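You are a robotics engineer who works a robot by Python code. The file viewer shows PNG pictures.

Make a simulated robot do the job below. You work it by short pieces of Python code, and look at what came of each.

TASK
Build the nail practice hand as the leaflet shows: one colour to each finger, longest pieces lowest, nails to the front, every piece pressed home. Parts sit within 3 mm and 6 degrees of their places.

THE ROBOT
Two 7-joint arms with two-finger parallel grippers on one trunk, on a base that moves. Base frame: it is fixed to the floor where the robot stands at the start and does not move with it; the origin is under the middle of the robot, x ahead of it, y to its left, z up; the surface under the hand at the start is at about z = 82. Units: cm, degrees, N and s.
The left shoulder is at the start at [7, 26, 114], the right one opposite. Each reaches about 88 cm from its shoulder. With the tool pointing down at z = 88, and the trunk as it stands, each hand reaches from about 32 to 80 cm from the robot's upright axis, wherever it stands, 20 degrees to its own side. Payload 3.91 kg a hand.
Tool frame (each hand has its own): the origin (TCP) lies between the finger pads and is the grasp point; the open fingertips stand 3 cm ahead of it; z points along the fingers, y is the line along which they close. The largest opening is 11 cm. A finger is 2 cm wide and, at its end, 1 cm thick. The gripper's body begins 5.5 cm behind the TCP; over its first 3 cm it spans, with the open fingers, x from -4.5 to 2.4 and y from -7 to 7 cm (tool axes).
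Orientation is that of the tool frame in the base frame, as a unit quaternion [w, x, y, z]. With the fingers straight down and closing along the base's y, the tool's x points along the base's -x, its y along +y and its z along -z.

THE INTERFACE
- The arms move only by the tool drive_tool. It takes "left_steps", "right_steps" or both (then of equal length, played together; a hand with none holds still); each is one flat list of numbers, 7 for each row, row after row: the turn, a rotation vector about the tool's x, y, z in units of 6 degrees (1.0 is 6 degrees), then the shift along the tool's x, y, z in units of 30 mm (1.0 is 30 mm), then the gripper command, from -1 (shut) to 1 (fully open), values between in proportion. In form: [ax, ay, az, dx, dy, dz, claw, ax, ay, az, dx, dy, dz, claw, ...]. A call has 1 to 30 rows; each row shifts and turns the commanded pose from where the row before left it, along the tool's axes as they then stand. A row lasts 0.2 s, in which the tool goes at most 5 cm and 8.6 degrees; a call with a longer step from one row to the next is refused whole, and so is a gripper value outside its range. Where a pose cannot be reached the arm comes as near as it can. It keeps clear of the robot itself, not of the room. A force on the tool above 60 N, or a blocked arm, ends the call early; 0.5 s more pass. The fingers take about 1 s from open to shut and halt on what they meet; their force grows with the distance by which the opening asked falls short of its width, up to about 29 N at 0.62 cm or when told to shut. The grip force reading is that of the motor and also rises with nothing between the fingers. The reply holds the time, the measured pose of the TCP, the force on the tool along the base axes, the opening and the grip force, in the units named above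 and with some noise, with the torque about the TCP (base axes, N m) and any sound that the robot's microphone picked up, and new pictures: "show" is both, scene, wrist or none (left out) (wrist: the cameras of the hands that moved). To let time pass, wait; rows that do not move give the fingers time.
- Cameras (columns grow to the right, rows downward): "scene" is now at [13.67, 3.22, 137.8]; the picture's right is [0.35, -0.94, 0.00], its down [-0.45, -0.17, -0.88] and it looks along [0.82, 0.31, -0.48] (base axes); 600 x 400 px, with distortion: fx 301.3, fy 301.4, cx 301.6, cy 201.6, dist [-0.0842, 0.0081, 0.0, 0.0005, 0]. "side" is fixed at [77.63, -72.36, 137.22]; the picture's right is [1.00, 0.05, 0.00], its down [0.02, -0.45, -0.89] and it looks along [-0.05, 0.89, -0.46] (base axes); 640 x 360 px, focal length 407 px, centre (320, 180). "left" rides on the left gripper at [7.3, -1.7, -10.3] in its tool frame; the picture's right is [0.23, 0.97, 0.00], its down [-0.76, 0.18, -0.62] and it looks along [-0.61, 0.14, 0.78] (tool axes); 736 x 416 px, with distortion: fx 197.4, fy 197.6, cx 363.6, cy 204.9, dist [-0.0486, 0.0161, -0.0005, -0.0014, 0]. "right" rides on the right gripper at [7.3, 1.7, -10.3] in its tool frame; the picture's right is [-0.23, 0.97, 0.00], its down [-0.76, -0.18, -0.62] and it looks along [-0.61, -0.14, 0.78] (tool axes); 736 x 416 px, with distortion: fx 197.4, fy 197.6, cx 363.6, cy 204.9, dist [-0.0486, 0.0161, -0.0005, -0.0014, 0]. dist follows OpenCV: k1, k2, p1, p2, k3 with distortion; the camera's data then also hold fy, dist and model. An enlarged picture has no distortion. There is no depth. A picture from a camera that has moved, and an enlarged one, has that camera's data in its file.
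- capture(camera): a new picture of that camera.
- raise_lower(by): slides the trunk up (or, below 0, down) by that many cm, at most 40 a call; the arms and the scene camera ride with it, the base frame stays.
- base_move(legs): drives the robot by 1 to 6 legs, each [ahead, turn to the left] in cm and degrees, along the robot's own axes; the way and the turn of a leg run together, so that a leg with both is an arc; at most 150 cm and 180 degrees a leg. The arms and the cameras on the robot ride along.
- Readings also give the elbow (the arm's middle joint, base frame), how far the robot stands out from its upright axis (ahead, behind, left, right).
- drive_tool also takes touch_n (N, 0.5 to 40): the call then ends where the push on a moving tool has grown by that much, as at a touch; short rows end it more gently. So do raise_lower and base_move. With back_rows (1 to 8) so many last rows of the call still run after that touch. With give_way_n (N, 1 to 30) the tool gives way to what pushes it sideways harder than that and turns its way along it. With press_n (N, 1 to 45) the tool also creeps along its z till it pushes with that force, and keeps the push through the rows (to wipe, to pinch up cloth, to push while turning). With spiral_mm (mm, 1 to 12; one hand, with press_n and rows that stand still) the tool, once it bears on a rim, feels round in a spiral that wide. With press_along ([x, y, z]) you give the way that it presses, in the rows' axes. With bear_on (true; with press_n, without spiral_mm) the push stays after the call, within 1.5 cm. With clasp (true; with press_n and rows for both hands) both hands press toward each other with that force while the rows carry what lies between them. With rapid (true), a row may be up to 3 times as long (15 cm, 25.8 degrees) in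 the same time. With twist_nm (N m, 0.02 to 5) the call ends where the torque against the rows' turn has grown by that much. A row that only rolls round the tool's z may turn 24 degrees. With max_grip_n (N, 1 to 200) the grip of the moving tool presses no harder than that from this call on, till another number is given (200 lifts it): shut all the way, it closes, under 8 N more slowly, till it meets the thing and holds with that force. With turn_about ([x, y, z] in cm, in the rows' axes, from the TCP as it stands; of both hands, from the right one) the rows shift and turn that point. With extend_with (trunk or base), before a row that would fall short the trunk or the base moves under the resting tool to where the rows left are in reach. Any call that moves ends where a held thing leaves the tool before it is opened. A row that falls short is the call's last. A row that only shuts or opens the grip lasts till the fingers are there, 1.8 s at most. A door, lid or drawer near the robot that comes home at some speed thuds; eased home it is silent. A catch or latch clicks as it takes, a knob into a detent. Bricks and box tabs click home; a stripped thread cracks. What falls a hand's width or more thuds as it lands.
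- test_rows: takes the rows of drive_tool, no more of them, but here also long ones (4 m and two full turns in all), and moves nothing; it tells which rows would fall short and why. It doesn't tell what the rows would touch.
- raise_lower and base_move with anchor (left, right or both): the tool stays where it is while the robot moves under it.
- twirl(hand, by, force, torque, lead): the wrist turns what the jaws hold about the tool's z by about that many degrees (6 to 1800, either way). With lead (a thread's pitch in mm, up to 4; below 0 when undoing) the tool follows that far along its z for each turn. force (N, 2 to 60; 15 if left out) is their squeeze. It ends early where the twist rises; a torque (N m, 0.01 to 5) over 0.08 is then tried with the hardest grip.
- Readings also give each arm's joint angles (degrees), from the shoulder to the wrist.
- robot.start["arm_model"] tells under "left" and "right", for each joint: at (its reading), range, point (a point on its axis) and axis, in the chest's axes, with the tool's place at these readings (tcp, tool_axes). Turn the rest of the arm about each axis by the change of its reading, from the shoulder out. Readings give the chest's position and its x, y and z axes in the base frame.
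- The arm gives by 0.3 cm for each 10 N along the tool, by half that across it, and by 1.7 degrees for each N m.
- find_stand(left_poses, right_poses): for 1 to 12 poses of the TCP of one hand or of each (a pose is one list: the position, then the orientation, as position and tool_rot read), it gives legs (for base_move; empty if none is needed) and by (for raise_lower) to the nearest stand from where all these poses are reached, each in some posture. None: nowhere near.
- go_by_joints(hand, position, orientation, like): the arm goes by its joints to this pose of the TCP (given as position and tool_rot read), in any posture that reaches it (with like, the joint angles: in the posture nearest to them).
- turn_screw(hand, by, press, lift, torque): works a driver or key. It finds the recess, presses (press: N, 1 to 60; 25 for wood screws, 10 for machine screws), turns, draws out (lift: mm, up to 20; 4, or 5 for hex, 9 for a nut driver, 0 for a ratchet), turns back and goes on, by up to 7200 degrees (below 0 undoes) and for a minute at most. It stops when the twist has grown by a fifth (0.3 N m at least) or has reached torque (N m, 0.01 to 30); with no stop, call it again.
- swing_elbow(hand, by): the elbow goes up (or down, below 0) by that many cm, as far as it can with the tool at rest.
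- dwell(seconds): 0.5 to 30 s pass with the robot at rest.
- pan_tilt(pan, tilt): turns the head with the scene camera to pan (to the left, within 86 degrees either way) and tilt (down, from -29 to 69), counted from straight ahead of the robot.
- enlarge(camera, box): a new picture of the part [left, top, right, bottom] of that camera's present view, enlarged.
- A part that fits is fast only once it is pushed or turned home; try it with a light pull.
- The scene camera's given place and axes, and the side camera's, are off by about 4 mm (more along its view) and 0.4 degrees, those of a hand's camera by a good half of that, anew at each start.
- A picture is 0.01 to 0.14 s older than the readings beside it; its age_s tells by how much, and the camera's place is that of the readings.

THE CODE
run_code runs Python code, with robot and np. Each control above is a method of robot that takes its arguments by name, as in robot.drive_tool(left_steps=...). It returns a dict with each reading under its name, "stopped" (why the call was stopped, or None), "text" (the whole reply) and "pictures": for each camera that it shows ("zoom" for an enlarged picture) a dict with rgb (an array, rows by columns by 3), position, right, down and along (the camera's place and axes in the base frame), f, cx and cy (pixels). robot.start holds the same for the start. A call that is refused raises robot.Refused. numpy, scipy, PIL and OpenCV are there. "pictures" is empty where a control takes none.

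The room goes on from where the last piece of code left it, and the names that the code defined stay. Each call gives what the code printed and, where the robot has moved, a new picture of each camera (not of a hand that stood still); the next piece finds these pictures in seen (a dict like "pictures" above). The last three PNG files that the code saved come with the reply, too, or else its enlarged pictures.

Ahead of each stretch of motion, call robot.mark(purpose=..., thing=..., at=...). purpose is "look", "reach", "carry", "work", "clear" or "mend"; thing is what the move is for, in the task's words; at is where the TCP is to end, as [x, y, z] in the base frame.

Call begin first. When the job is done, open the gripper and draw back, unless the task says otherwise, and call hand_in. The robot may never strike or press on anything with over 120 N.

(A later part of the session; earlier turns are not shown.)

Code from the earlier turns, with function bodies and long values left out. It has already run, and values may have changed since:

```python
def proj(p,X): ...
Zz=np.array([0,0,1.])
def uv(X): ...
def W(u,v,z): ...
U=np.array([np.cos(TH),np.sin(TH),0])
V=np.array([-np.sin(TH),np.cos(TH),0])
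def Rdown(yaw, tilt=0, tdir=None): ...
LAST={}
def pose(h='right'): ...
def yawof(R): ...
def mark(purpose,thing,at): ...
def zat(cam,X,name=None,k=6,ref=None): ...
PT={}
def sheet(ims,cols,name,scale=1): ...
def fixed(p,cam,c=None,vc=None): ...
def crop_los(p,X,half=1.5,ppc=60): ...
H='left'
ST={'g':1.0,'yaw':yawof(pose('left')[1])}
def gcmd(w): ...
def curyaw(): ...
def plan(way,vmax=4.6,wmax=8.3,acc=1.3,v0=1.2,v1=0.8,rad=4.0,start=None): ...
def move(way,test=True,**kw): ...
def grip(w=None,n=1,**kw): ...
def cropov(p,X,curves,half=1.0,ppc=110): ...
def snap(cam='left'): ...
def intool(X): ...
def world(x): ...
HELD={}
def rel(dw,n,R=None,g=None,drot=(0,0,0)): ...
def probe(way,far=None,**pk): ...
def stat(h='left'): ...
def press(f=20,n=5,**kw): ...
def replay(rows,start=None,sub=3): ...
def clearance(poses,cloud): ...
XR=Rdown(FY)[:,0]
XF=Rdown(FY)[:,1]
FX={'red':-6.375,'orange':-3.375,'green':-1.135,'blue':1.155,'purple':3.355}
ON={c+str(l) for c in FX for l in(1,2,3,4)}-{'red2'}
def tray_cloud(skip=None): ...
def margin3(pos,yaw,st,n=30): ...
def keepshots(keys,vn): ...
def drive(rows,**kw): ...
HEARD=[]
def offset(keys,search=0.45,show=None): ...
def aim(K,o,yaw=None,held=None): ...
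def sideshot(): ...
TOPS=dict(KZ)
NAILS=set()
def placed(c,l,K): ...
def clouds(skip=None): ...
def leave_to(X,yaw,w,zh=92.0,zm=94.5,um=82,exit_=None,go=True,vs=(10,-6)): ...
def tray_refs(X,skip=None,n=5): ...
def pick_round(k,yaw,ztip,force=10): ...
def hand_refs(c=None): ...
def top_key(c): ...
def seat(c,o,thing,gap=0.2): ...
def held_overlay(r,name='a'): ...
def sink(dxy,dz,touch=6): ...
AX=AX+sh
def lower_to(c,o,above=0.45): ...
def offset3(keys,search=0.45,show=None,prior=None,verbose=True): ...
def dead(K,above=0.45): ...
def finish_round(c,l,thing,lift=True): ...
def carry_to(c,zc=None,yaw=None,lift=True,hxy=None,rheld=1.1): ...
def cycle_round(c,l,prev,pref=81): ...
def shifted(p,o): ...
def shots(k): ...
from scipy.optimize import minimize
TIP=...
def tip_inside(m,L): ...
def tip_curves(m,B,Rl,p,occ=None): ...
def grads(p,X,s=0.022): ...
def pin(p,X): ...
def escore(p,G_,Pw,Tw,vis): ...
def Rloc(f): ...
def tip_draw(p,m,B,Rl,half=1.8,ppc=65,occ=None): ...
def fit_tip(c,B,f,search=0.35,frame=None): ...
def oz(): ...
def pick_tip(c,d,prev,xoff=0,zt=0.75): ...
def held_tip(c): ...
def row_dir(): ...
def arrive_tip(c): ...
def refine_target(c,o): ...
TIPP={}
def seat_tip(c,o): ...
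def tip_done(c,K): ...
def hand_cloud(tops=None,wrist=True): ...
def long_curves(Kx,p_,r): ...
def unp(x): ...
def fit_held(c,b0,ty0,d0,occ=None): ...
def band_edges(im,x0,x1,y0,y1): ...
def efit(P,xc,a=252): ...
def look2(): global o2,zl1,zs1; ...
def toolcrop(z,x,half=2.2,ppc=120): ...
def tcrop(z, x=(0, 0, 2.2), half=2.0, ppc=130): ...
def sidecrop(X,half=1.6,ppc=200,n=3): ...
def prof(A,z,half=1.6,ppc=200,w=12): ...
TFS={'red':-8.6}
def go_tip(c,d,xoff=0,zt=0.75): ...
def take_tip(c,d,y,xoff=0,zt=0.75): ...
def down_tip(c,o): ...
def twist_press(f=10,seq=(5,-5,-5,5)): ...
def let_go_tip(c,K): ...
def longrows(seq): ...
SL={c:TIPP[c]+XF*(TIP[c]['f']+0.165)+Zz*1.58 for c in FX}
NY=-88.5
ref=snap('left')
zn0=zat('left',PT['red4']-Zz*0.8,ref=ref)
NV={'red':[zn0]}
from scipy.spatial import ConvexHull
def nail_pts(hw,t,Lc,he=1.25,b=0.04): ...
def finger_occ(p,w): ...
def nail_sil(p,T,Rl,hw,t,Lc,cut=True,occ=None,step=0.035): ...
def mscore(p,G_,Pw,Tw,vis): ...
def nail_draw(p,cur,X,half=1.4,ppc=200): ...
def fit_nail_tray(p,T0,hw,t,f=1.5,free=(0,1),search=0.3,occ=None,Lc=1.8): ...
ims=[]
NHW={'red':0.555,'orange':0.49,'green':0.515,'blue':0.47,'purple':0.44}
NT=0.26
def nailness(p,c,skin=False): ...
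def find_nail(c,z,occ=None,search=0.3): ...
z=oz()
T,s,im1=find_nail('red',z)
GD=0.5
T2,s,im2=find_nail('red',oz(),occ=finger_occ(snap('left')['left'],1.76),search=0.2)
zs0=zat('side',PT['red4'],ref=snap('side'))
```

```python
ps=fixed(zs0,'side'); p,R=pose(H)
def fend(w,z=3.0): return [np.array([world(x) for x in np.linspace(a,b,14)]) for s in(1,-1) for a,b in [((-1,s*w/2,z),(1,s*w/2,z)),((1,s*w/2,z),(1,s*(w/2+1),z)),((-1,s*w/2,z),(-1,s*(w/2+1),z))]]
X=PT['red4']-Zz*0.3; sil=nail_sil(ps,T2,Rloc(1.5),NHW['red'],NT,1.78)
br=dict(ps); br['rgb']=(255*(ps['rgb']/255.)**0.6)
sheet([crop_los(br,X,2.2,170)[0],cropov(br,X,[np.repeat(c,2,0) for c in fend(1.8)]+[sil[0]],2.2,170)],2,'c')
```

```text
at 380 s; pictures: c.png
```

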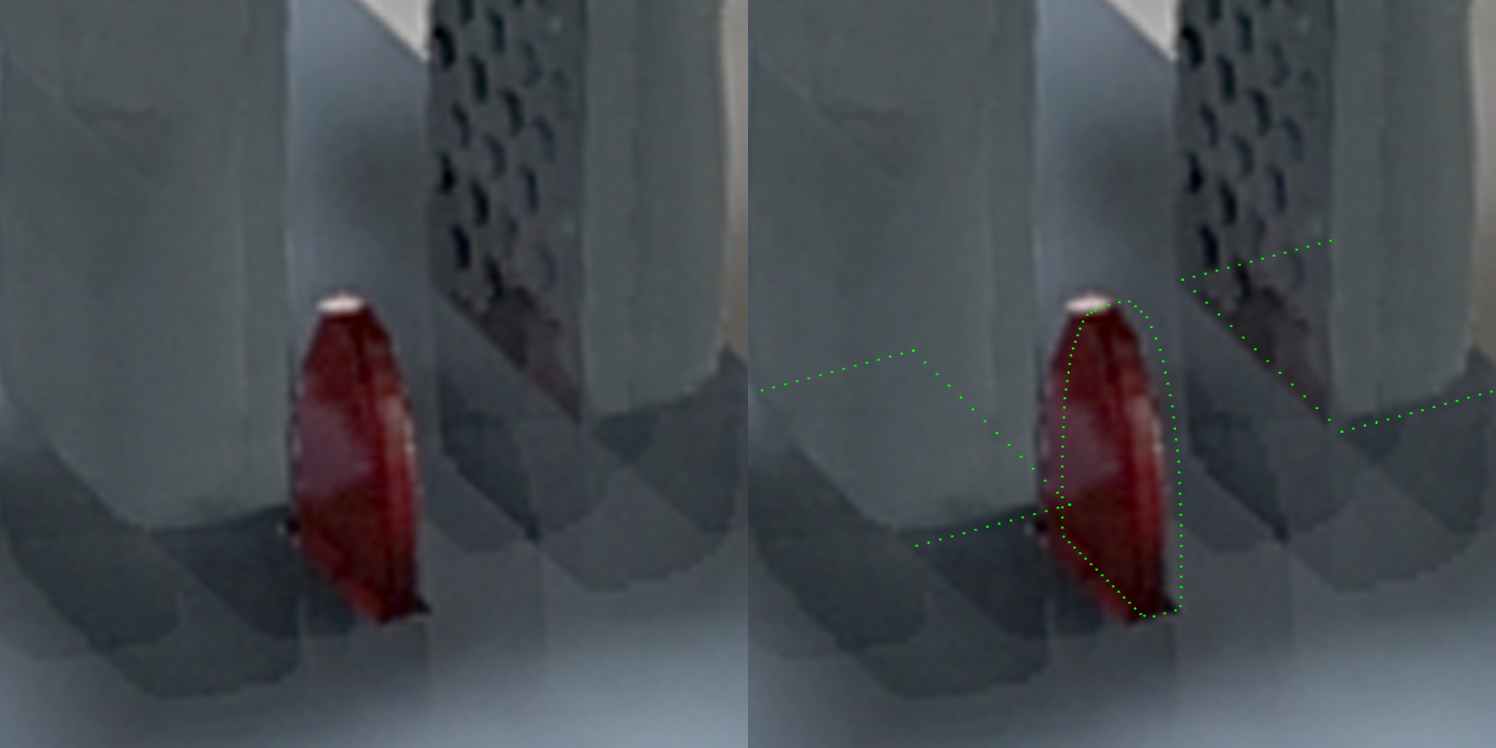

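```python
grip(max_grip_n=25); ON.discard('red4'); wN=LAST['left_gripper_width']
zh0=zat('left',world([0,0,3.8]),ref=snap('left')); ph=fixed(zh0,'left')
sil=nail_sil(ph,world([-0.06,0,2.49]),Rloc(yawof(pose(H)[1])+90),NHW['red'],NT,1.78,occ=finger_occ(ph,wN+0.07))
ps=fixed(zat('side',PT['red4'],ref=snap('side')),'side'); br=dict(ps); br['rgb']=(255*(ps['rgb']/255.)**0.6); bh=dict(ph); bh['rgb']=(255*(ph['rgb']/255.)**0.6)
sheet([nail_draw(bh,sil,world([0,0,3.6]),1.5,220),crop_los(br,X,2.2,150)[0]],2,'c')
```

```text
t=380.9 uvz=[ 86.13 -14.87  87.53] yaw=-88.2 tilt=[-0.09 -0.07] F=[ 0.4 -0.7  0.3] w=0.11 gf=28.5 q=[66, 70, -83, 83, -73, -6, -98] cz=127.49
at 381 s; pictures: scene, left, side, c.png
```

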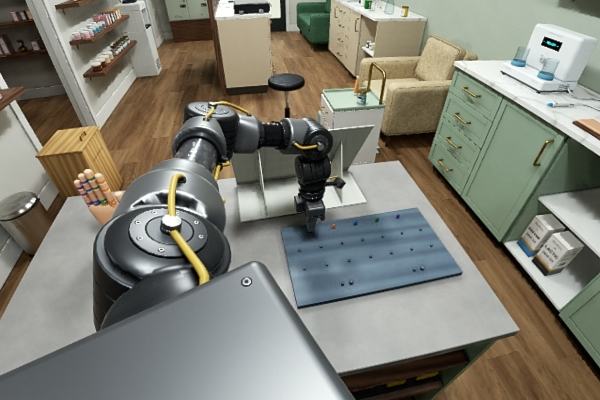

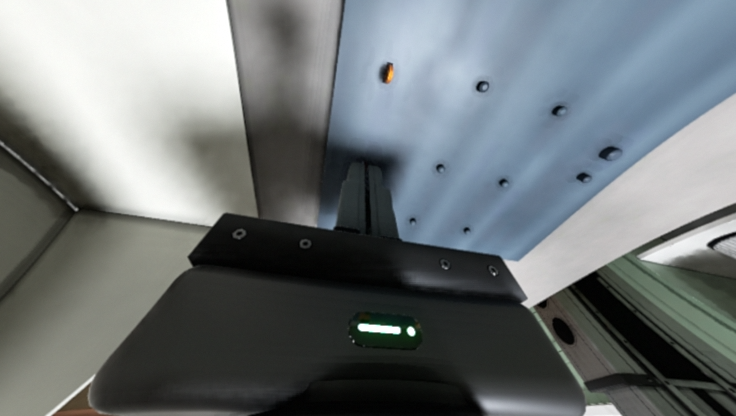

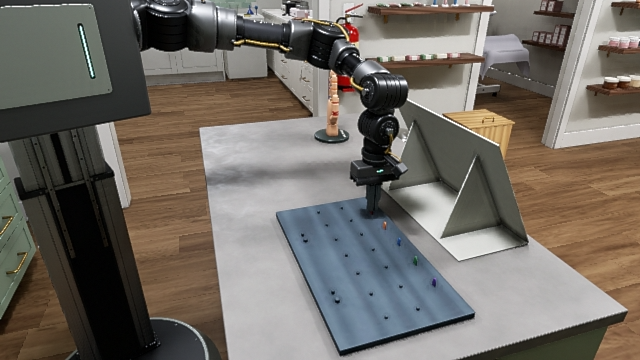

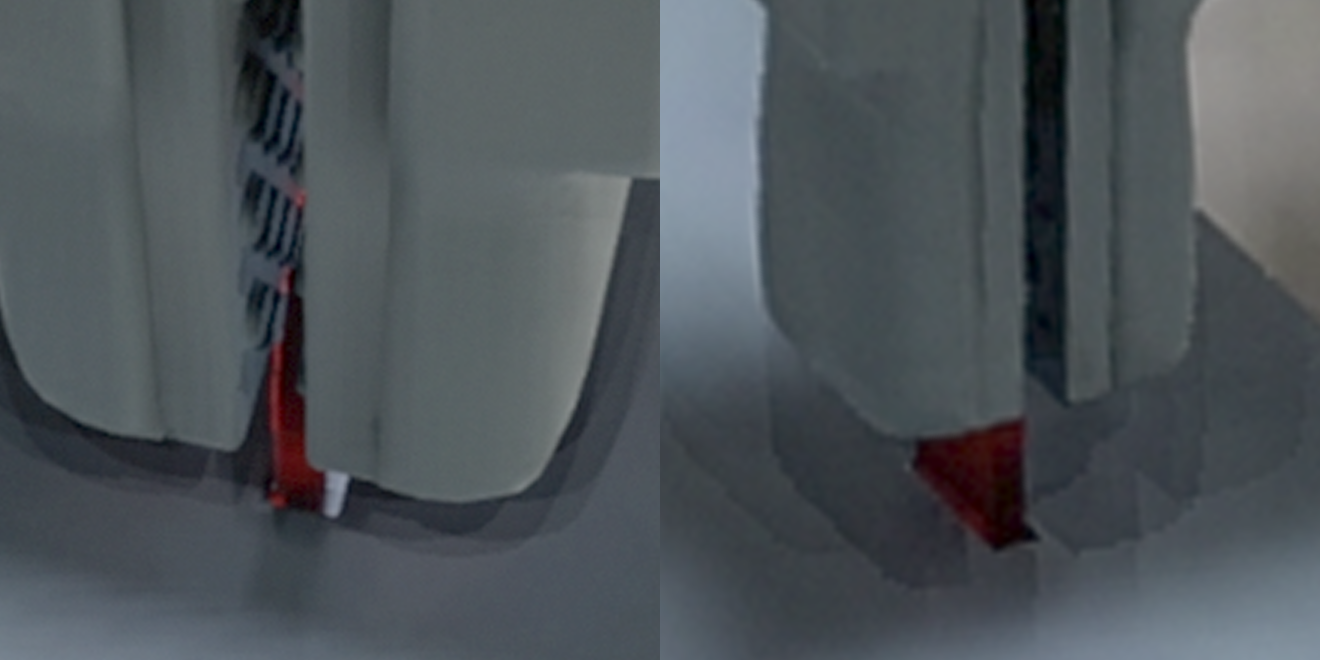

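```python
def carry_nail(c,yaw,above=0.9):
    zb=HELD['zb']; p,R=pose(H); order=list(FX); before=order[:order.index(c)]
    top=lambda a:max(TOPS[a],TIPP[a][2]+3.75) if a in NAILS else TOPS[a]
    h=np.r_[(SL[c]+XF*0.1-Rdown(yaw)@np.r_[HELD['top'][:2],0])[:2],max([top(a) for a in before]+[top(c)])+above+zb]
    z1=max(p[2]+2.5,85.1+zb+0.8); pu=uv(p); cl=clouds()
    for um,vm,dz in [(82,2,3),(83,4,1.5),(84,8,1),(85,12,0.5),(80,12,0.5),(86,16,0)]:
        way=[(np.r_[p[:2],z1+2.0],curyaw(),None),(W(max(um,min(pu[0],85)),max(pu[1]+12,vm),z1+2.0+dz),None,None),(np.r_[(AX-XR*13)[:2],h[2]+0.6],yaw,None),(h,yaw,None)]
        rows=plan(way,rad=6)[0]; ps=replay(rows); cg=clearance(ps,cl).min(0)
        hb=min(np.min(np.hypot(np.maximum(np.hypot(*((cl-q)@Rq)[:,:2].T)-0.6,0),np.maximum(((cl-q)@Rq)[:,2]-zb,0))) for q,Rq,_ in ps[3:])
        side=max([np.linalg.norm((q-p)[:2]) for q,Rq,_ in ps if q[2]-p[2]<1.1 and np.linalg.norm(q-p)<5])
        t=robot.test_rows(left_steps=rows[:203]+([0,0,0,0,0,float((h[2]-SL[c][2]-zb+0.7)/3),rows[-1]] if len(rows)<=203 else []))['text']
        if 'every' in t and min(cg.min(),hb)>0.3 and side<0.03: break
        print('no',um,vm,dz,t[:110],cg,hb,side)
    else: raise RuntimeError('no carry path')
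    print('clear',cg,round(float(hb),2)); mark('carry',f'{c} nail',np.r_[h[:2],SL[c][2]-0.55+zb])
    return move(way,rad=6,test=False)
HELD.update(zb=5.1,top=np.array([-0.06,0,5.1]))
carry_nail('red',TFS['red']-90)
ref=snap('left'); ph=fixed(zat('left',world([0,0,5.8]),ref=ref),'left'); ps=fixed(zat('side',SL['red']+Zz*2,ref=snap('side')),'side')
sheet([crop_los(ph,world([0,0,5.8]),2.0,170)[0],crop_los(ps,SL['red']+Zz*2.2,2.8,121)[0]],2,'c')
```

```text
clear [1.09 4.09 7.62] 0.8
15 rows; err [-0.02  0.02 -0.13] t=384.3 uvz=[ 94.37  35.5  106.01] yaw=-98.6 tilt=[-0.04 -0.16] F=[-0.8 -0.5  0.3] w=0.11 gf=29.1 q=[44, 121, -91, 68, -56, 36, -162] cz=128.07
at 384 s; pictures: scene, left, side, c.png
```

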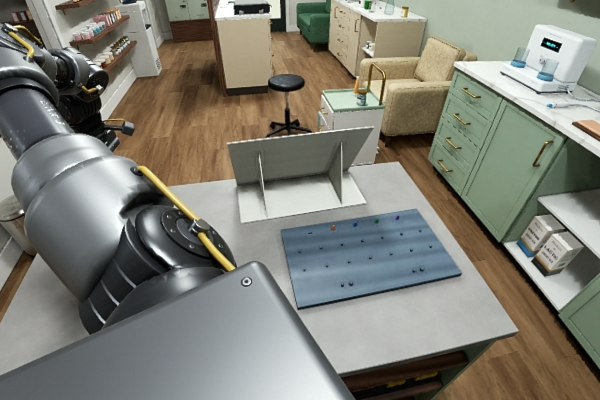

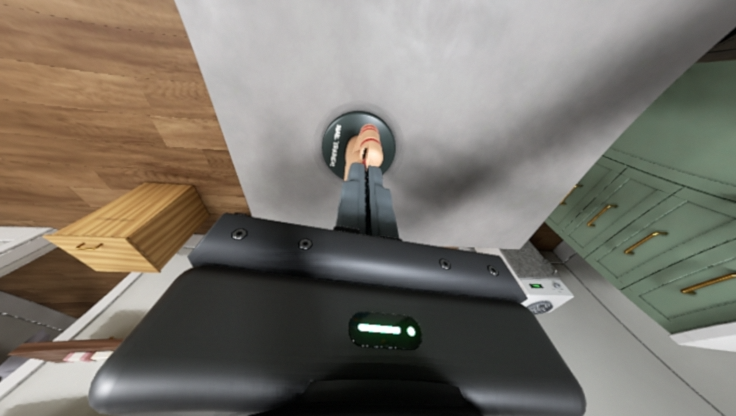

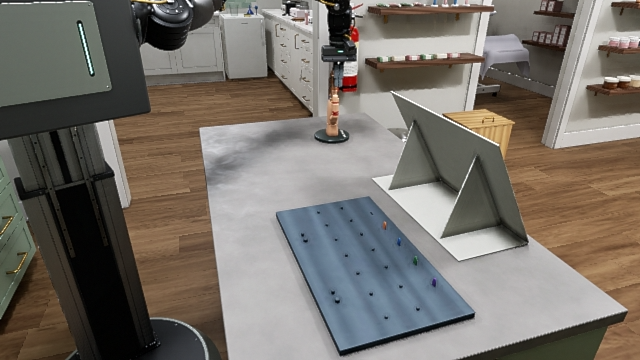

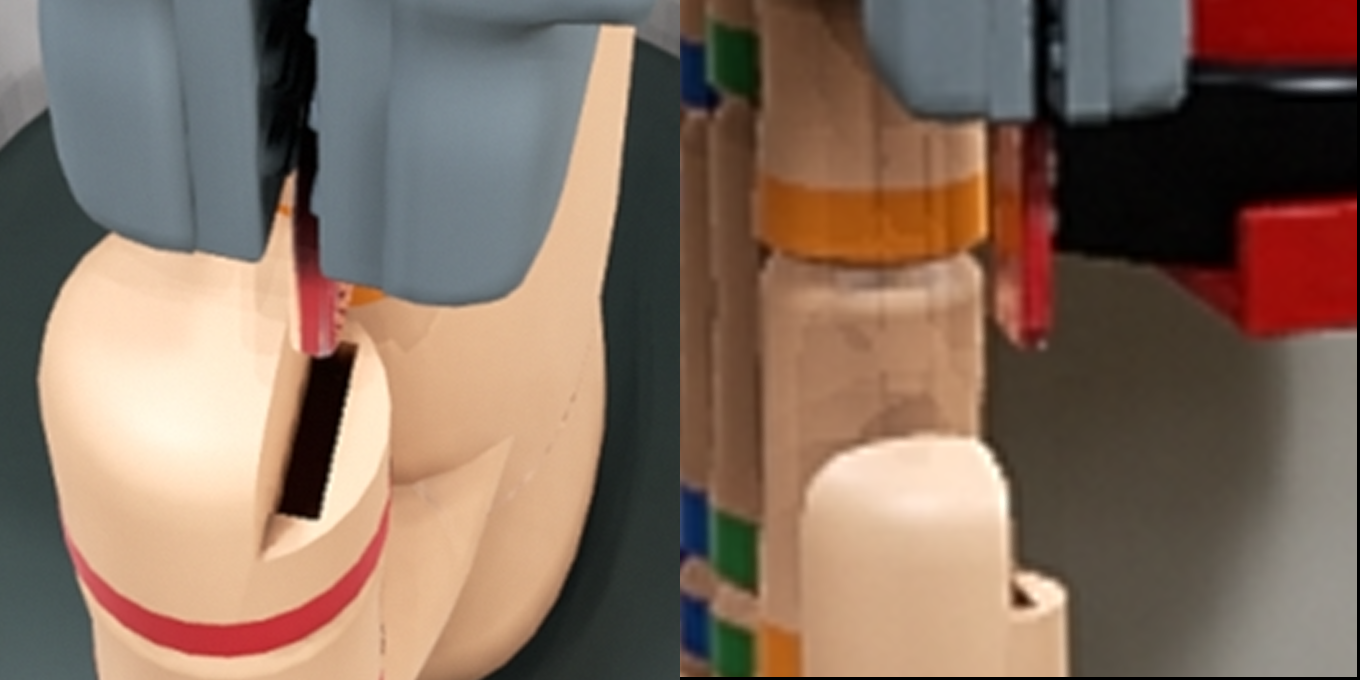

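```python
def slot_curves(S,Rl,st,sw,occ=None,p=None):
    q=[(-st/2,-sw),(st/2,-sw),(st/2,sw),(-st/2,sw)]; A=[];Tn=[]
    for i in range(4):
        a=np.r_[q[i],0]; b=np.r_[q[(i+1)%4],0]; n=20; s=np.linspace(0.15,0.85,n) if i%2==0 else np.linspace(0.06,0.94,n)
        A.append(a+s[:,None]*(b-a)); Tn.append(np.tile((b-a)/np.linalg.norm(b-a),(n,1)))
    A=S+np.concatenate(A)@Rl.T; vis=np.ones(len(A),bool)
    if occ is not None: vis&=~occ(A)
    return A,np.concatenate(Tn)@Rl.T,vis
def fit_slot(p,S0,f,st,sw,free=(0,1,2,3,4),search=0.24,occ=None):
    free=list(free)
    def unp(x): y=np.zeros(5); y[free]=x; return S0+y[0]*XF+y[1]*XR,Rloc(f+y[2]*50),st+y[3],sw+y[4]
    x=np.zeros(len(free))
    for s in(0.04,0.015):
        G_=grads(p,S0,s); G_=[g/3 for g in G_]; cost=lambda x:-mscore(p,G_,*slot_curves(*unp(x),occ=occ))
        if s==0.04 and search: g=np.linspace(-search,search,13); x=min((np.r_[a,b_,np.zeros(len(free)-2)] for a in g for b_ in g),key=cost)
        x=minimize(cost,x,method='Nelder-Mead',options=dict(initial_simplex=np.r_[[x],x+s*0.7*np.eye(len(x))],maxfev=80*len(x))).x
    q=unp(x); return q,-cost(x)
def facing(Rl): return np.degrees(np.arctan2(Rl[:,0]@V,Rl[:,0]@U))
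c='red'; p,R=pose(H); S0=SL[c].copy(); S0[2]=p[2]-5.07-2.22
q,s=fit_slot(ph,S0,TFS[c],0.33,TIP[c]['sw']); print('slot',uv(q[0]-SL[c]),round(facing(q[1]),1),q[2:],s,'in tool',intool(q[0]))
cur=slot_curves(*q)
RlT=R@np.array([[0,1,0],[1,0,0],[0,0,-1.]]).T
sil=nail_sil(ph,world([-0.06,0,2.49]),RlT,NHW[c],NT,2.58,cut=False,occ=finger_occ(ph,0.3),step=0.02)
Xn=world([0.4,0,5.0])
sheet([nail_draw(ph,cur,q[0],0.8,350),crop_los(ph,Xn,0.5,560)[0],nail_draw(ph,sil,Xn,0.5,560)],3,'c')
```

```text
slot [-0.08  0.01 -0.04] -7.5 (np.float64(0.2763938787022926), np.float64(0.6118944561303442)) 0.5061139150805489 in tool [-0.06  0.16  7.29]
at 384 s; pictures: c.png
```

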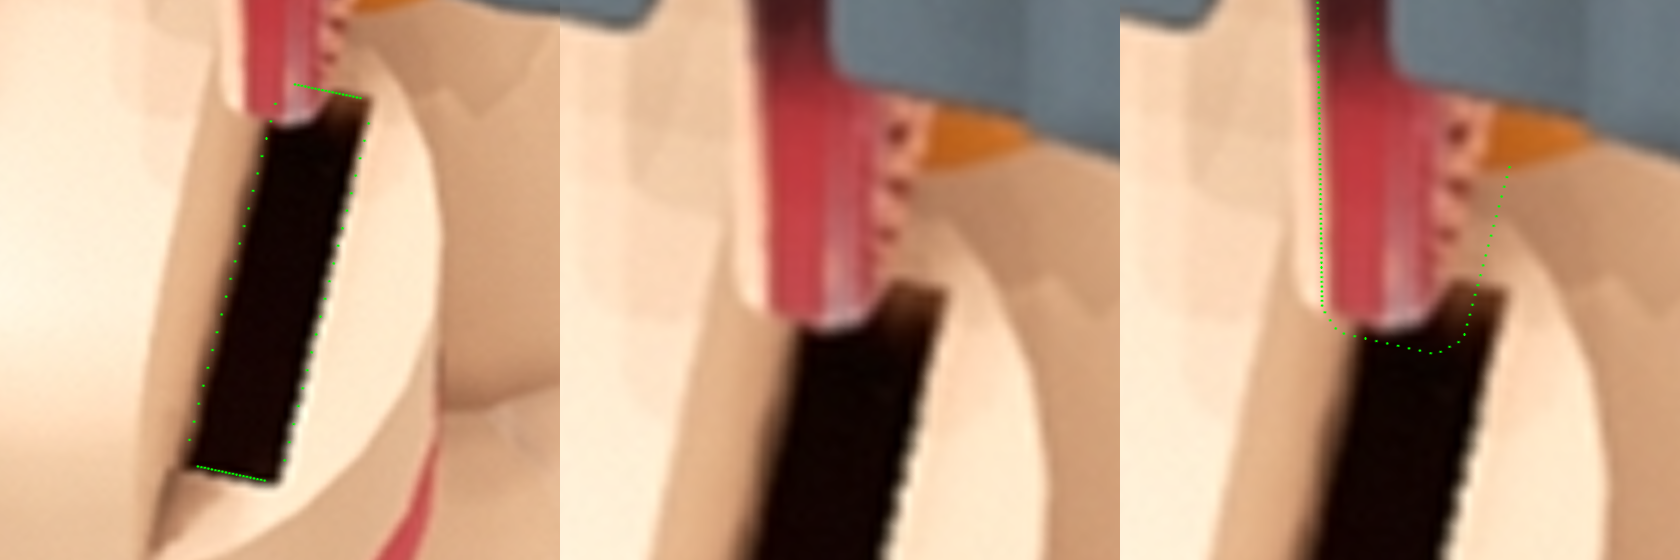

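```python
ST_=0.32
def slot_curves(S,Rl,st,sw,occ=None,p=None):
    q=[(-st/2,-sw),(st/2,-sw),(st/2,sw),(-st/2,sw)]; A=[];Tn=[]
    for i in range(3):
        a=np.r_[q[i],0]; b=np.r_[q[i+1],0]; n=40 if i==1 else 16; s=np.linspace(0.25,0.85,n) if i==0 else np.linspace(0.15,0.75,n) if i==2 else np.linspace(0.05,0.95,n)
        A.append(a+s[:,None]*(b-a)); Tn.append(np.tile((b-a)/np.linalg.norm(b-a),(n,1)))
    A=S+np.concatenate(A)@Rl.T; vis=np.ones(len(A),bool)
    if occ is not None: vis&=~occ(A)
    return A,np.concatenate(Tn)@Rl.T,vis
def held_occ(p,c):
    fo=finger_occ(p,0.1); tp=p['tcp']; cam=tp[1].T@(p['position']-tp[0]); h=HELD['top']
    def occ(Pw):
        X=(Pw-tp[0])@tp[1]; d=cam-X; d/=np.linalg.norm(d,axis=1)[:,None]; S=X[:,None]+d[:,None]*np.linspace(0.0,5,120)[None,:,None]
        return fo(Pw)|((np.abs(S[...,0]-h[0])<NHW[c]+0.03)&(np.abs(S[...,1]-h[1])<NT/2+0.03)&(S[...,2]<h[2]+0.03)).any(1)
    return occ
def see_slot(c,gap,free=(0,1,2),search=0.2,S0=None):
    p,R=pose(H); ph=fixed(zat('left',world([0,0,HELD['zb']+gap/2]),ref=snap('left')),'left')
    S0=(SL[c] if S0 is None else S0).copy(); S0[2]=p[2]-HELD['zb']-gap; occ=held_occ(ph,c)
    q,s=fit_slot(ph,S0,TFS[c],ST_,SW[c],free=free,search=search,occ=occ); e=intool(q[0])-HELD['top']
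    print('slot',uv(q[0]-SL[c]),'facing',round(facing(q[1]),1),'sw',round(q[3],3),round(s,2),'slot-nail in tool',e.round(3)); return q,e,ph,nail_draw(ph,slot_curves(*q,occ=occ),q[0],0.9,310)
SW={c:TIP[c]['sw']-0.015 for c in FX}; HELD.update(zb=5.07,top=np.array([-0.06,0.04,5.07]))
q,e,ph,im=see_slot('red',2.22)
p,R=pose(H); dy=facing(q[1])-(yawof(R)+90); print('yaw to go',dy); dy=float(np.clip(dy,-1.5,1.5))
d=R@np.r_[e[:2],0]+XF*0.08; rows=rel(d-Zz*0.5,1,R,drot=Zz*dy)+rel(-Zz*0.85,1,R)+rel(-Zz*0.52,1,R)
drive(rows); stat(H)
q2,e2,ph,im2=see_slot('red',0.35,free=(0,1),search=0.15,S0=world(HELD['top'])-XF*0.08)
ps=fixed(zat('side',SL['red']+Zz*1,ref=snap('side')),'side')
sheet([im,im2,crop_los(ph,q2[0],0.9,310)[0],crop_los(ps,SL['red']+Zz*0.9,1.55,180)[0]],2,'c')
```

```text
slot [-0.11  0.02 -0.04] facing -7.2 sw 0.619 0.62 slot-nail in tool [-0.01  0.14  2.22]
yaw to go 1.4030866646352633
t=385.3 uvz=[ 94.38  35.54 104.33] yaw=-97.3 tilt=[-0.04 -0.16] F=[-0.6 -0.5 -0.2] w=0.11 gf=28.8 q=[44, 120, -94, 70, -52, 35, -158] cz=127.75
slot [-0.    0.01  0.15] facing -8.6 sw 0.619 0.58 slot-nail in tool [0.03 0.04 0.35]
at 385 s; pictures: scene, left, side, c.png
```

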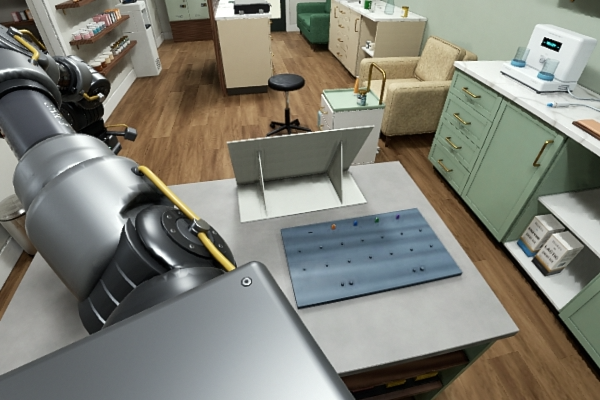

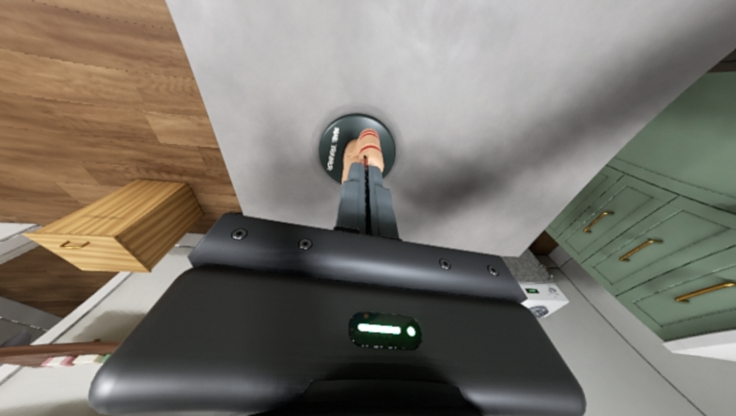

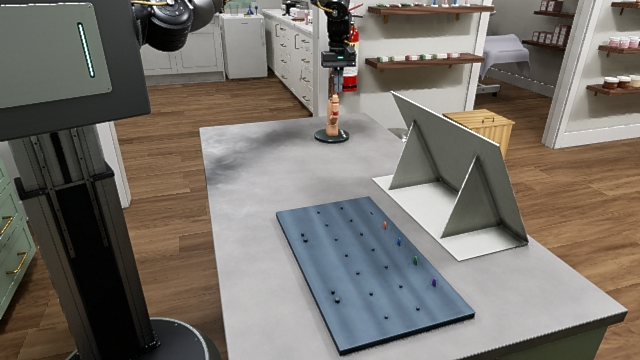

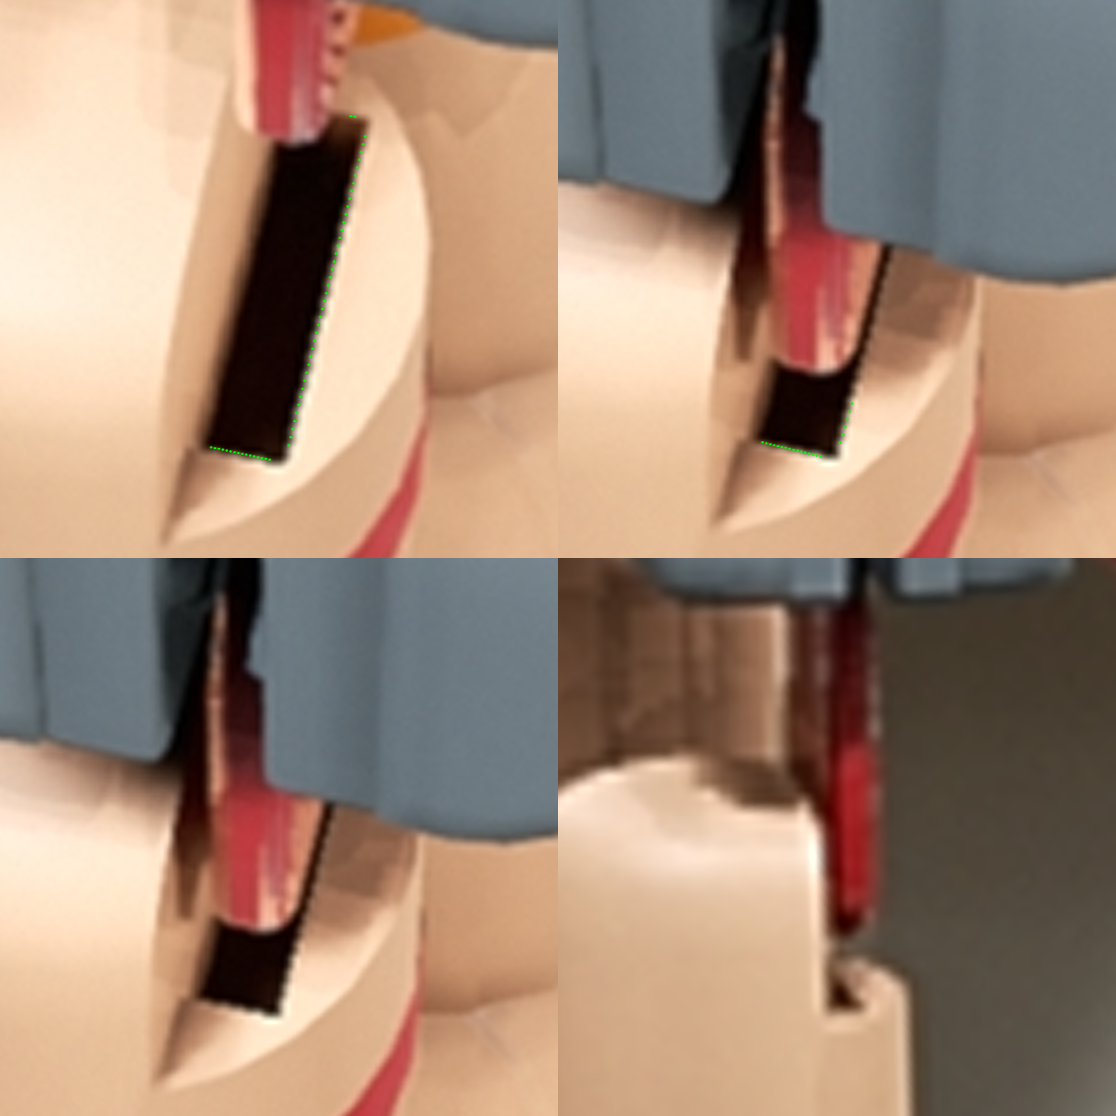

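```python
p,R=pose(H); n0=len(HEARD); mark('work','red nail',p-Zz*1.0); c='red'
drive(rel(R@np.array([0.005,0.07,0])-Zz*0.1,1)+rel(-Zz*0.4,1)+rel(-Zz*0.4,1),touch_n=3); stat(H); print('moved',uv(pose(H)[0]-p),HEARD[n0:])
def nail_views(c,name='c'):
    ph=fixed(zat('left',world([0,0,HELD['zb']]),ref=snap('left')),'left'); ps=fixed(zat('side',SL[c]+Zz*1,ref=snap('side')),'side')
    sheet([crop_los(ph,world([0,0,HELD['zb']-0.4]),1.1,254)[0],crop_los(ps,SL[c]+Zz*0.9,1.55,180)[0]],2,name)
nail_views('red')
```

```text
>> ['heard: snap']
t=386.3 uvz=[ 94.35  35.55 103.4 ] yaw=-97.4 tilt=[-0.04 -0.16] F=[-0.3  0.9 -0.2] w=0.11 gf=29.5 q=[45, 120, -95, 70, -51, 35, -158] cz=127.75
moved [-0.03  0.01 -0.93] [(386.3, 'heard: snap')]
at 386 s; pictures: scene, left, side, c.png
```

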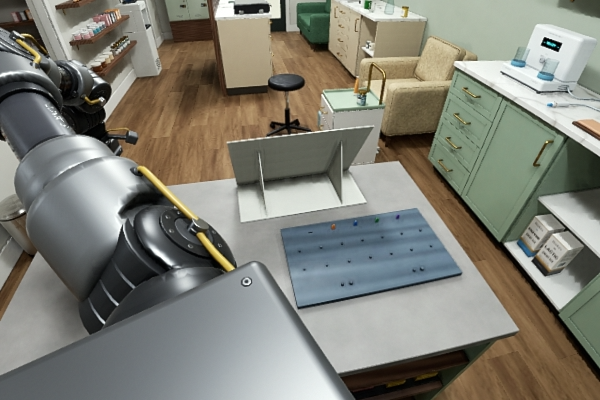

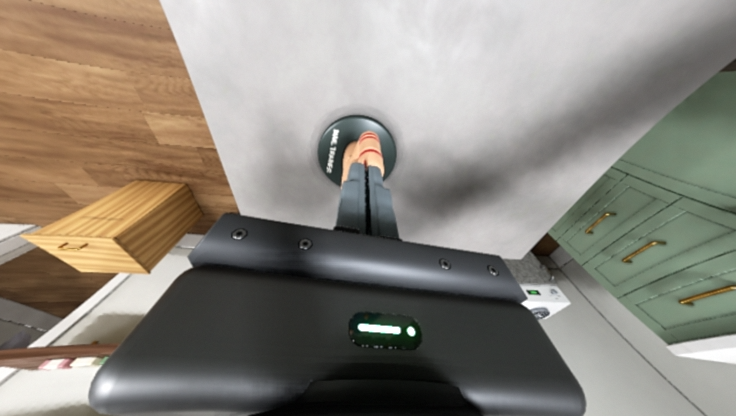

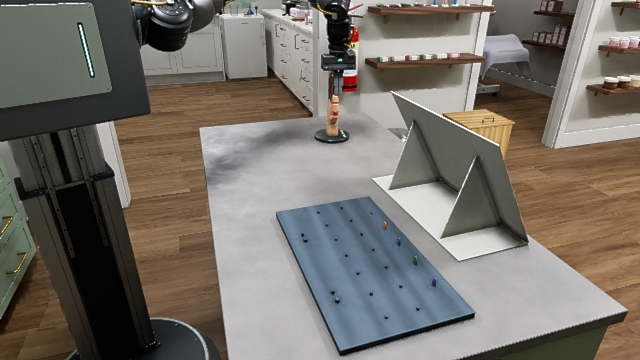

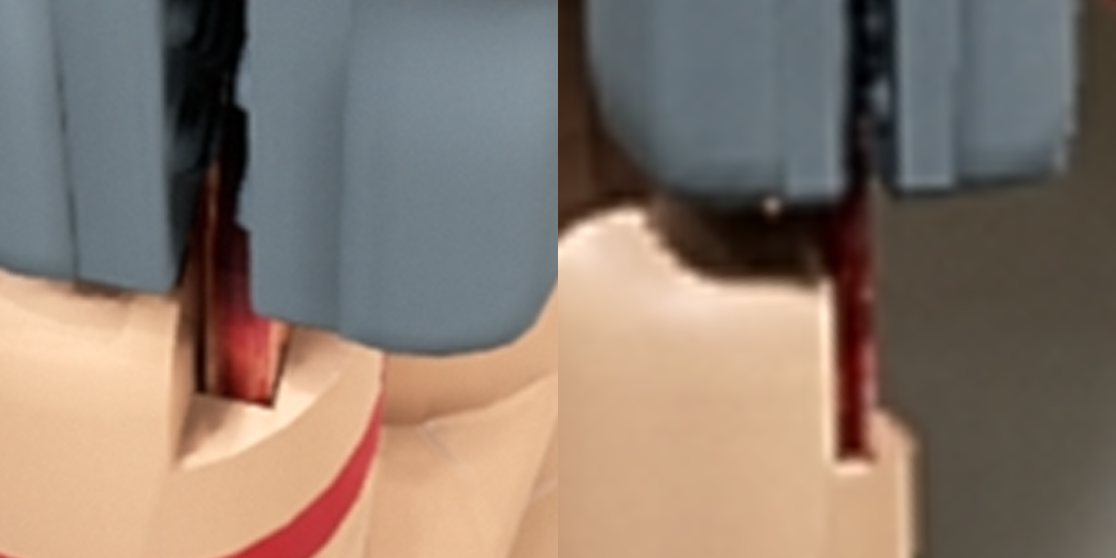

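```python
A0=sidecrop(SL['red']+Zz*1.0,1.6,200,2); n0=len(HEARD); press(3,2); print(HEARD[n0:]); A1=sidecrop(SL['red']+Zz*1.0,1.6,200,2)
sheet([A0.astype(np.uint8),A1.astype(np.uint8)],2,'c')
```

```text
t=386.9 uvz=[ 94.34  35.52 103.36] yaw=-97.4 tilt=[ 0.06 -0.1 ] F=[-0.2 -1.9  4.6] w=0.11 gf=29.0 q=[45, 120, -95, 70, -51, 35, -158] cz=127.59
[]
at 387 s; pictures: scene, side, c.png
```

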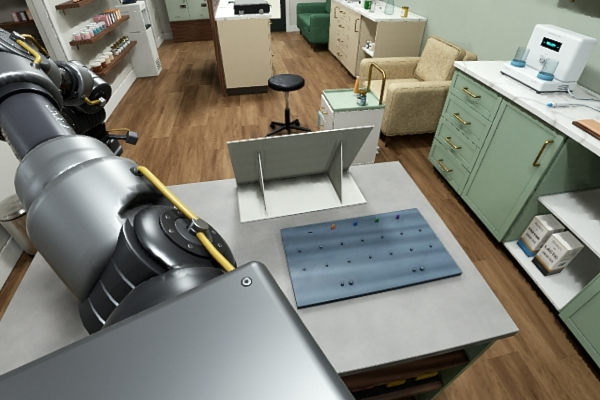

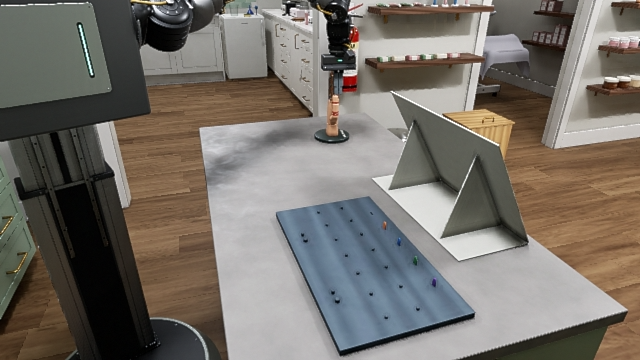

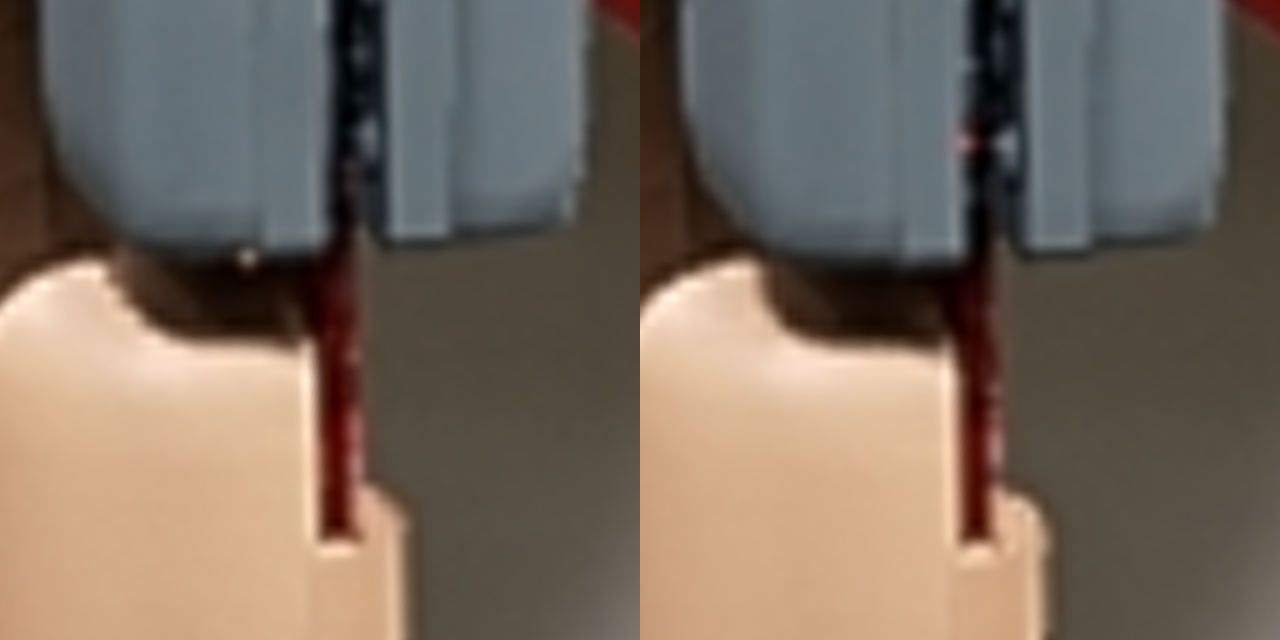

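```python
def let_go_nail(c):
    p,R=pose(H); mark('clear',f'{c} nail',p+Zz*3); drive(rel(Zz*0.3,1,g=gcmd(1.8))); stat(H); NAILS.add(c); ST['yaw']=yawof(pose(H)[1])
_hcl=hand_cloud
def hand_cloud(tops=None,wrist=True):
    return np.concatenate([_hcl(tops,wrist)]+[np.array([SL[c]+XR*s*k+Zz*z for s in(-1,0,1) for z,k in((1.2,.5),(1.7,.4),(2.1,.1))]) for c in NAILS])
def leave_nail(c,X,yaw,w=1.8,zh=90.8,go=True,far=None):
    p,R=pose(H); order=list(FX); zc=max([SL[a][2]+2.1 for a in order[:order.index(c)+1]])+0.6+3; h=np.r_[X[:2],zh]; xr=(p-AX)@XR
    up=np.r_[p[:2],max(zc,p[2]+1.5)]; ex=up+XR*(min(-9.5,xr-4)-xr)
    for zm_,um_ in [(94.5,82),(93,82),(93,86),(92,86),(92,78)]:
        vm=max(-6,uv(X)[1]+9)
        way=[(up,curyaw(),None),(ex,curyaw(),None),(W(um_+2,10,zm_+0.3*max(0,ex[2]-zm_-4)),None,gcmd(w)),(W((um_+uv(X)[0])/2,vm,min(zm_,max(zh+1,92.5))),None,None),(h,yaw,None)]
        n,t=probe(way,rad=8,far=np.r_[X[:2],87.3] if far is None else far); rows=plan(way,rad=8)[0]; cl=clearance(replay(rows,sub=5),clouds()); c0=cl[0,0]; cm=cl.min(0)
        if 'every' in t and cm.min()>min(0.35,c0-0.03): break
        print('no',zm_,um_,t,cm)
    else: raise RuntimeError('no path')
    print('clear',cm,n)
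    if go: return move(way,rad=8,test=False)
def take_nail(c,gd=0.7):
    T,s,im1=find_nail(c,oz(),search=0.4); print('nail',uv(T-PT[c+'4']),round(s,2)); assert s>0.35
    move([(T+Zz*(3-gd),NY,None)],v1=0.5)
    T2,s,im2=find_nail(c,oz(),occ=finger_occ(snap('left')['left'],1.76),search=0.4); t=intool(T2); print('nail in tool',t,round(s,2)); sheet([im1,im2],2,'a')
    assert s>0.3 and abs(t[1])<0.2 and abs(t[0])<0.25
    drive([0,0,0,0,float(t[1]-0.02)/3 if abs(t[1])>0.06 else 0,0,-1.],max_grip_n=25); stat(H); ON.discard(c+'4')
    HELD.update(zb=t[2]+2.58,top=np.array([t[0],0.04,t[2]+2.58]))
let_go_nail('red')
mark('reach','orange nail',np.r_[PT['orange4'][:2],87.4]); leave_nail('red',PT['orange4'],NY); take_nail('orange')
```

```text
t=387.8 uvz=[ 94.26  35.6  103.45] yaw=-97.3 tilt=[ 0.12 -0.2 ] F=[0.2 0.5 0.1] w=1.88 gf=0.0 q=[44, 120, -95, 70, -51, 35, -158] cz=127.59
clear [0.5  1.73 8.47] 16
16 rows; err [-0.09 -0.03  0.14] t=391.7 uvz=[ 86.19 -21.82  90.94] yaw=-88.4 tilt=[-0.32  0.05] F=[-0.1  0.9  0.6] w=1.88 gf=0.0 q=[80, 60, -96, 74, -75, -1, -96] cz=127.58
nail [-0.01 -0.    0.11] 0.51
3 rows; err [-0.    0.11 -0.29] t=392.6 uvz=[ 86.27 -21.69  87.15] yaw=-88.3 tilt=[0.19 0.13] F=[0.5 0.3 0.6] w=1.88 gf=0.1 q=[76, 59, -96, 70, -70, -1, -98] cz=127.58
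nail in tool [0.03 0.09 2.07] 0.5
t=393.8 uvz=[ 86.21 -21.88  87.18] yaw=-88.3 tilt=[0.19 0.13] F=[0.2 0.2 0.9] w=0.16 gf=29.2 q=[76, 59, -96, 71, -70, -1, -98] cz=127.58
at 394 s; pictures: scene, left, side, a.png
```

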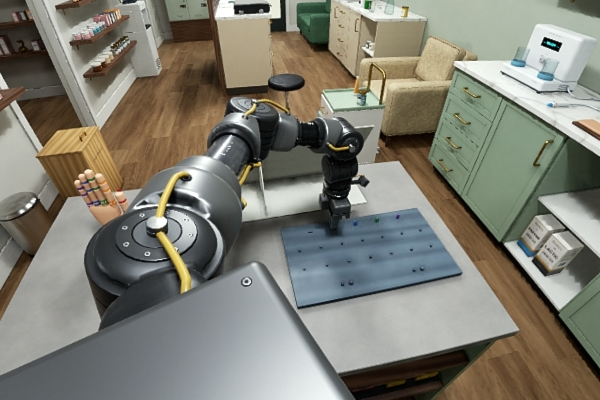

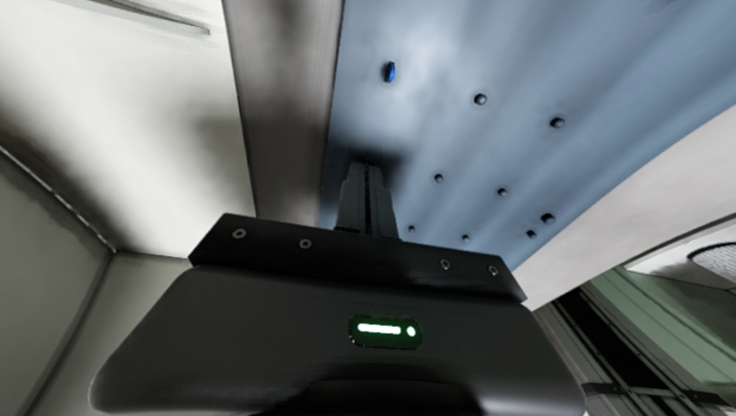

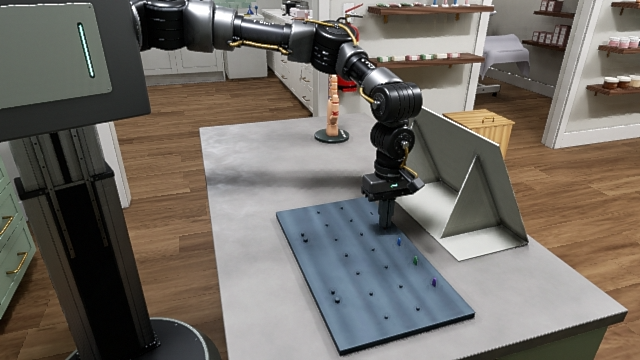

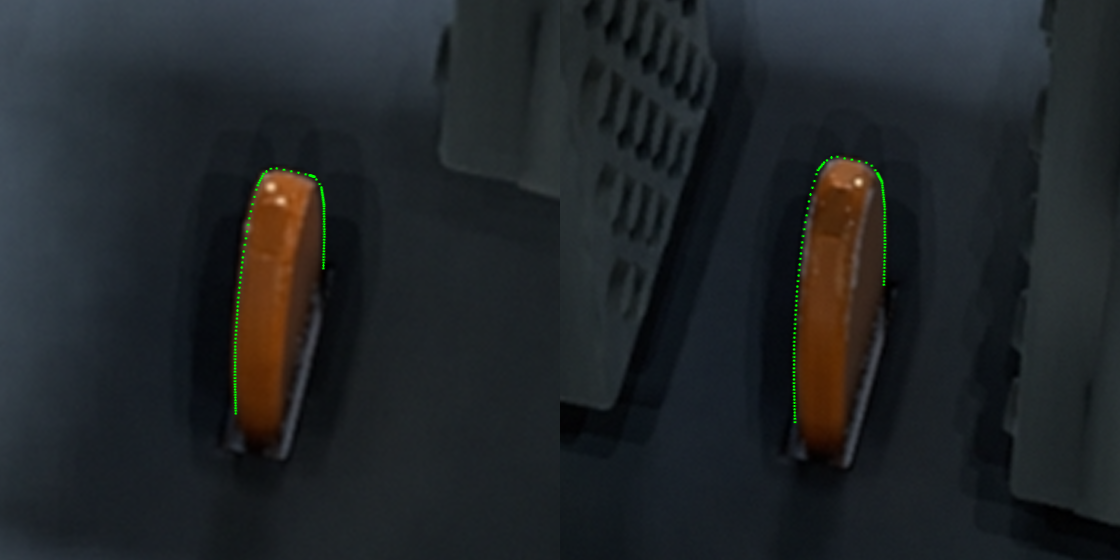

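```python
c='orange'; carry_nail(c,TFS[c]-90,above=0.8)
def hover_views(c):
    global ph,ps
    ph=fixed(zat('left',world([0,0,HELD['zb']+0.8]),ref=snap('left')),'left'); ps=fixed(zat('side',SL[c]+Zz*2,ref=snap('side')),'side')
    p,R=pose(H); RlT=R@np.array([[0,1,0],[1,0,0],[0,0,-1.]]).T; h=HELD['top']
    sil=nail_sil(ph,world(h-[0,0,2.58]),RlT,NHW[c],NT,2.58,cut=False,occ=finger_occ(ph,0.3),step=0.02)
    q,e,_,im=see_slot(c,p[2]-HELD['zb']-SL[c][2]-oz(),search=0.3)
    Xn=world(h+[NHW[c]-0.1,0,-0.1]); sil2=nail_sil(ps,world(h-[0,0,2.58]),RlT,NHW[c],NT,2.58,cut=False,step=0.08)
    sc=slot_curves(*q)[0]; fe=fend(0.2)
    sheet([im,nail_draw(ph,sil,Xn,0.5,558),crop_los(ps,SL[c]+Zz*2.0,2.3,121)[0],cropov(ps,SL[c]+Zz*2.0,[np.repeat(sil2[0],2,0),sc]+fe,2.3,121)],2,'c'); return q,e
q,e=hover_views(c)
```

```text
clear [1.36 4.99 8.5 ] 0.7
18 rows; err [ 0.3   0.2  -0.23] t=397.8 uvz=[ 95.11  38.72 111.4 ] yaw=-100.4 tilt=[ 0.06 -0.1 ] F=[ 0.7 -0.8 -0.3] w=0.16 gf=28.7 q=[29, 124, -93, 64, -44, 50, -161] cz=127.55
slot [-0.09  0.02  0.02] facing -9.9 sw 0.545 0.59 slot-nail in tool [0.25 0.46 1.56]
at 398 s; pictures: scene, left, side, c.png
```

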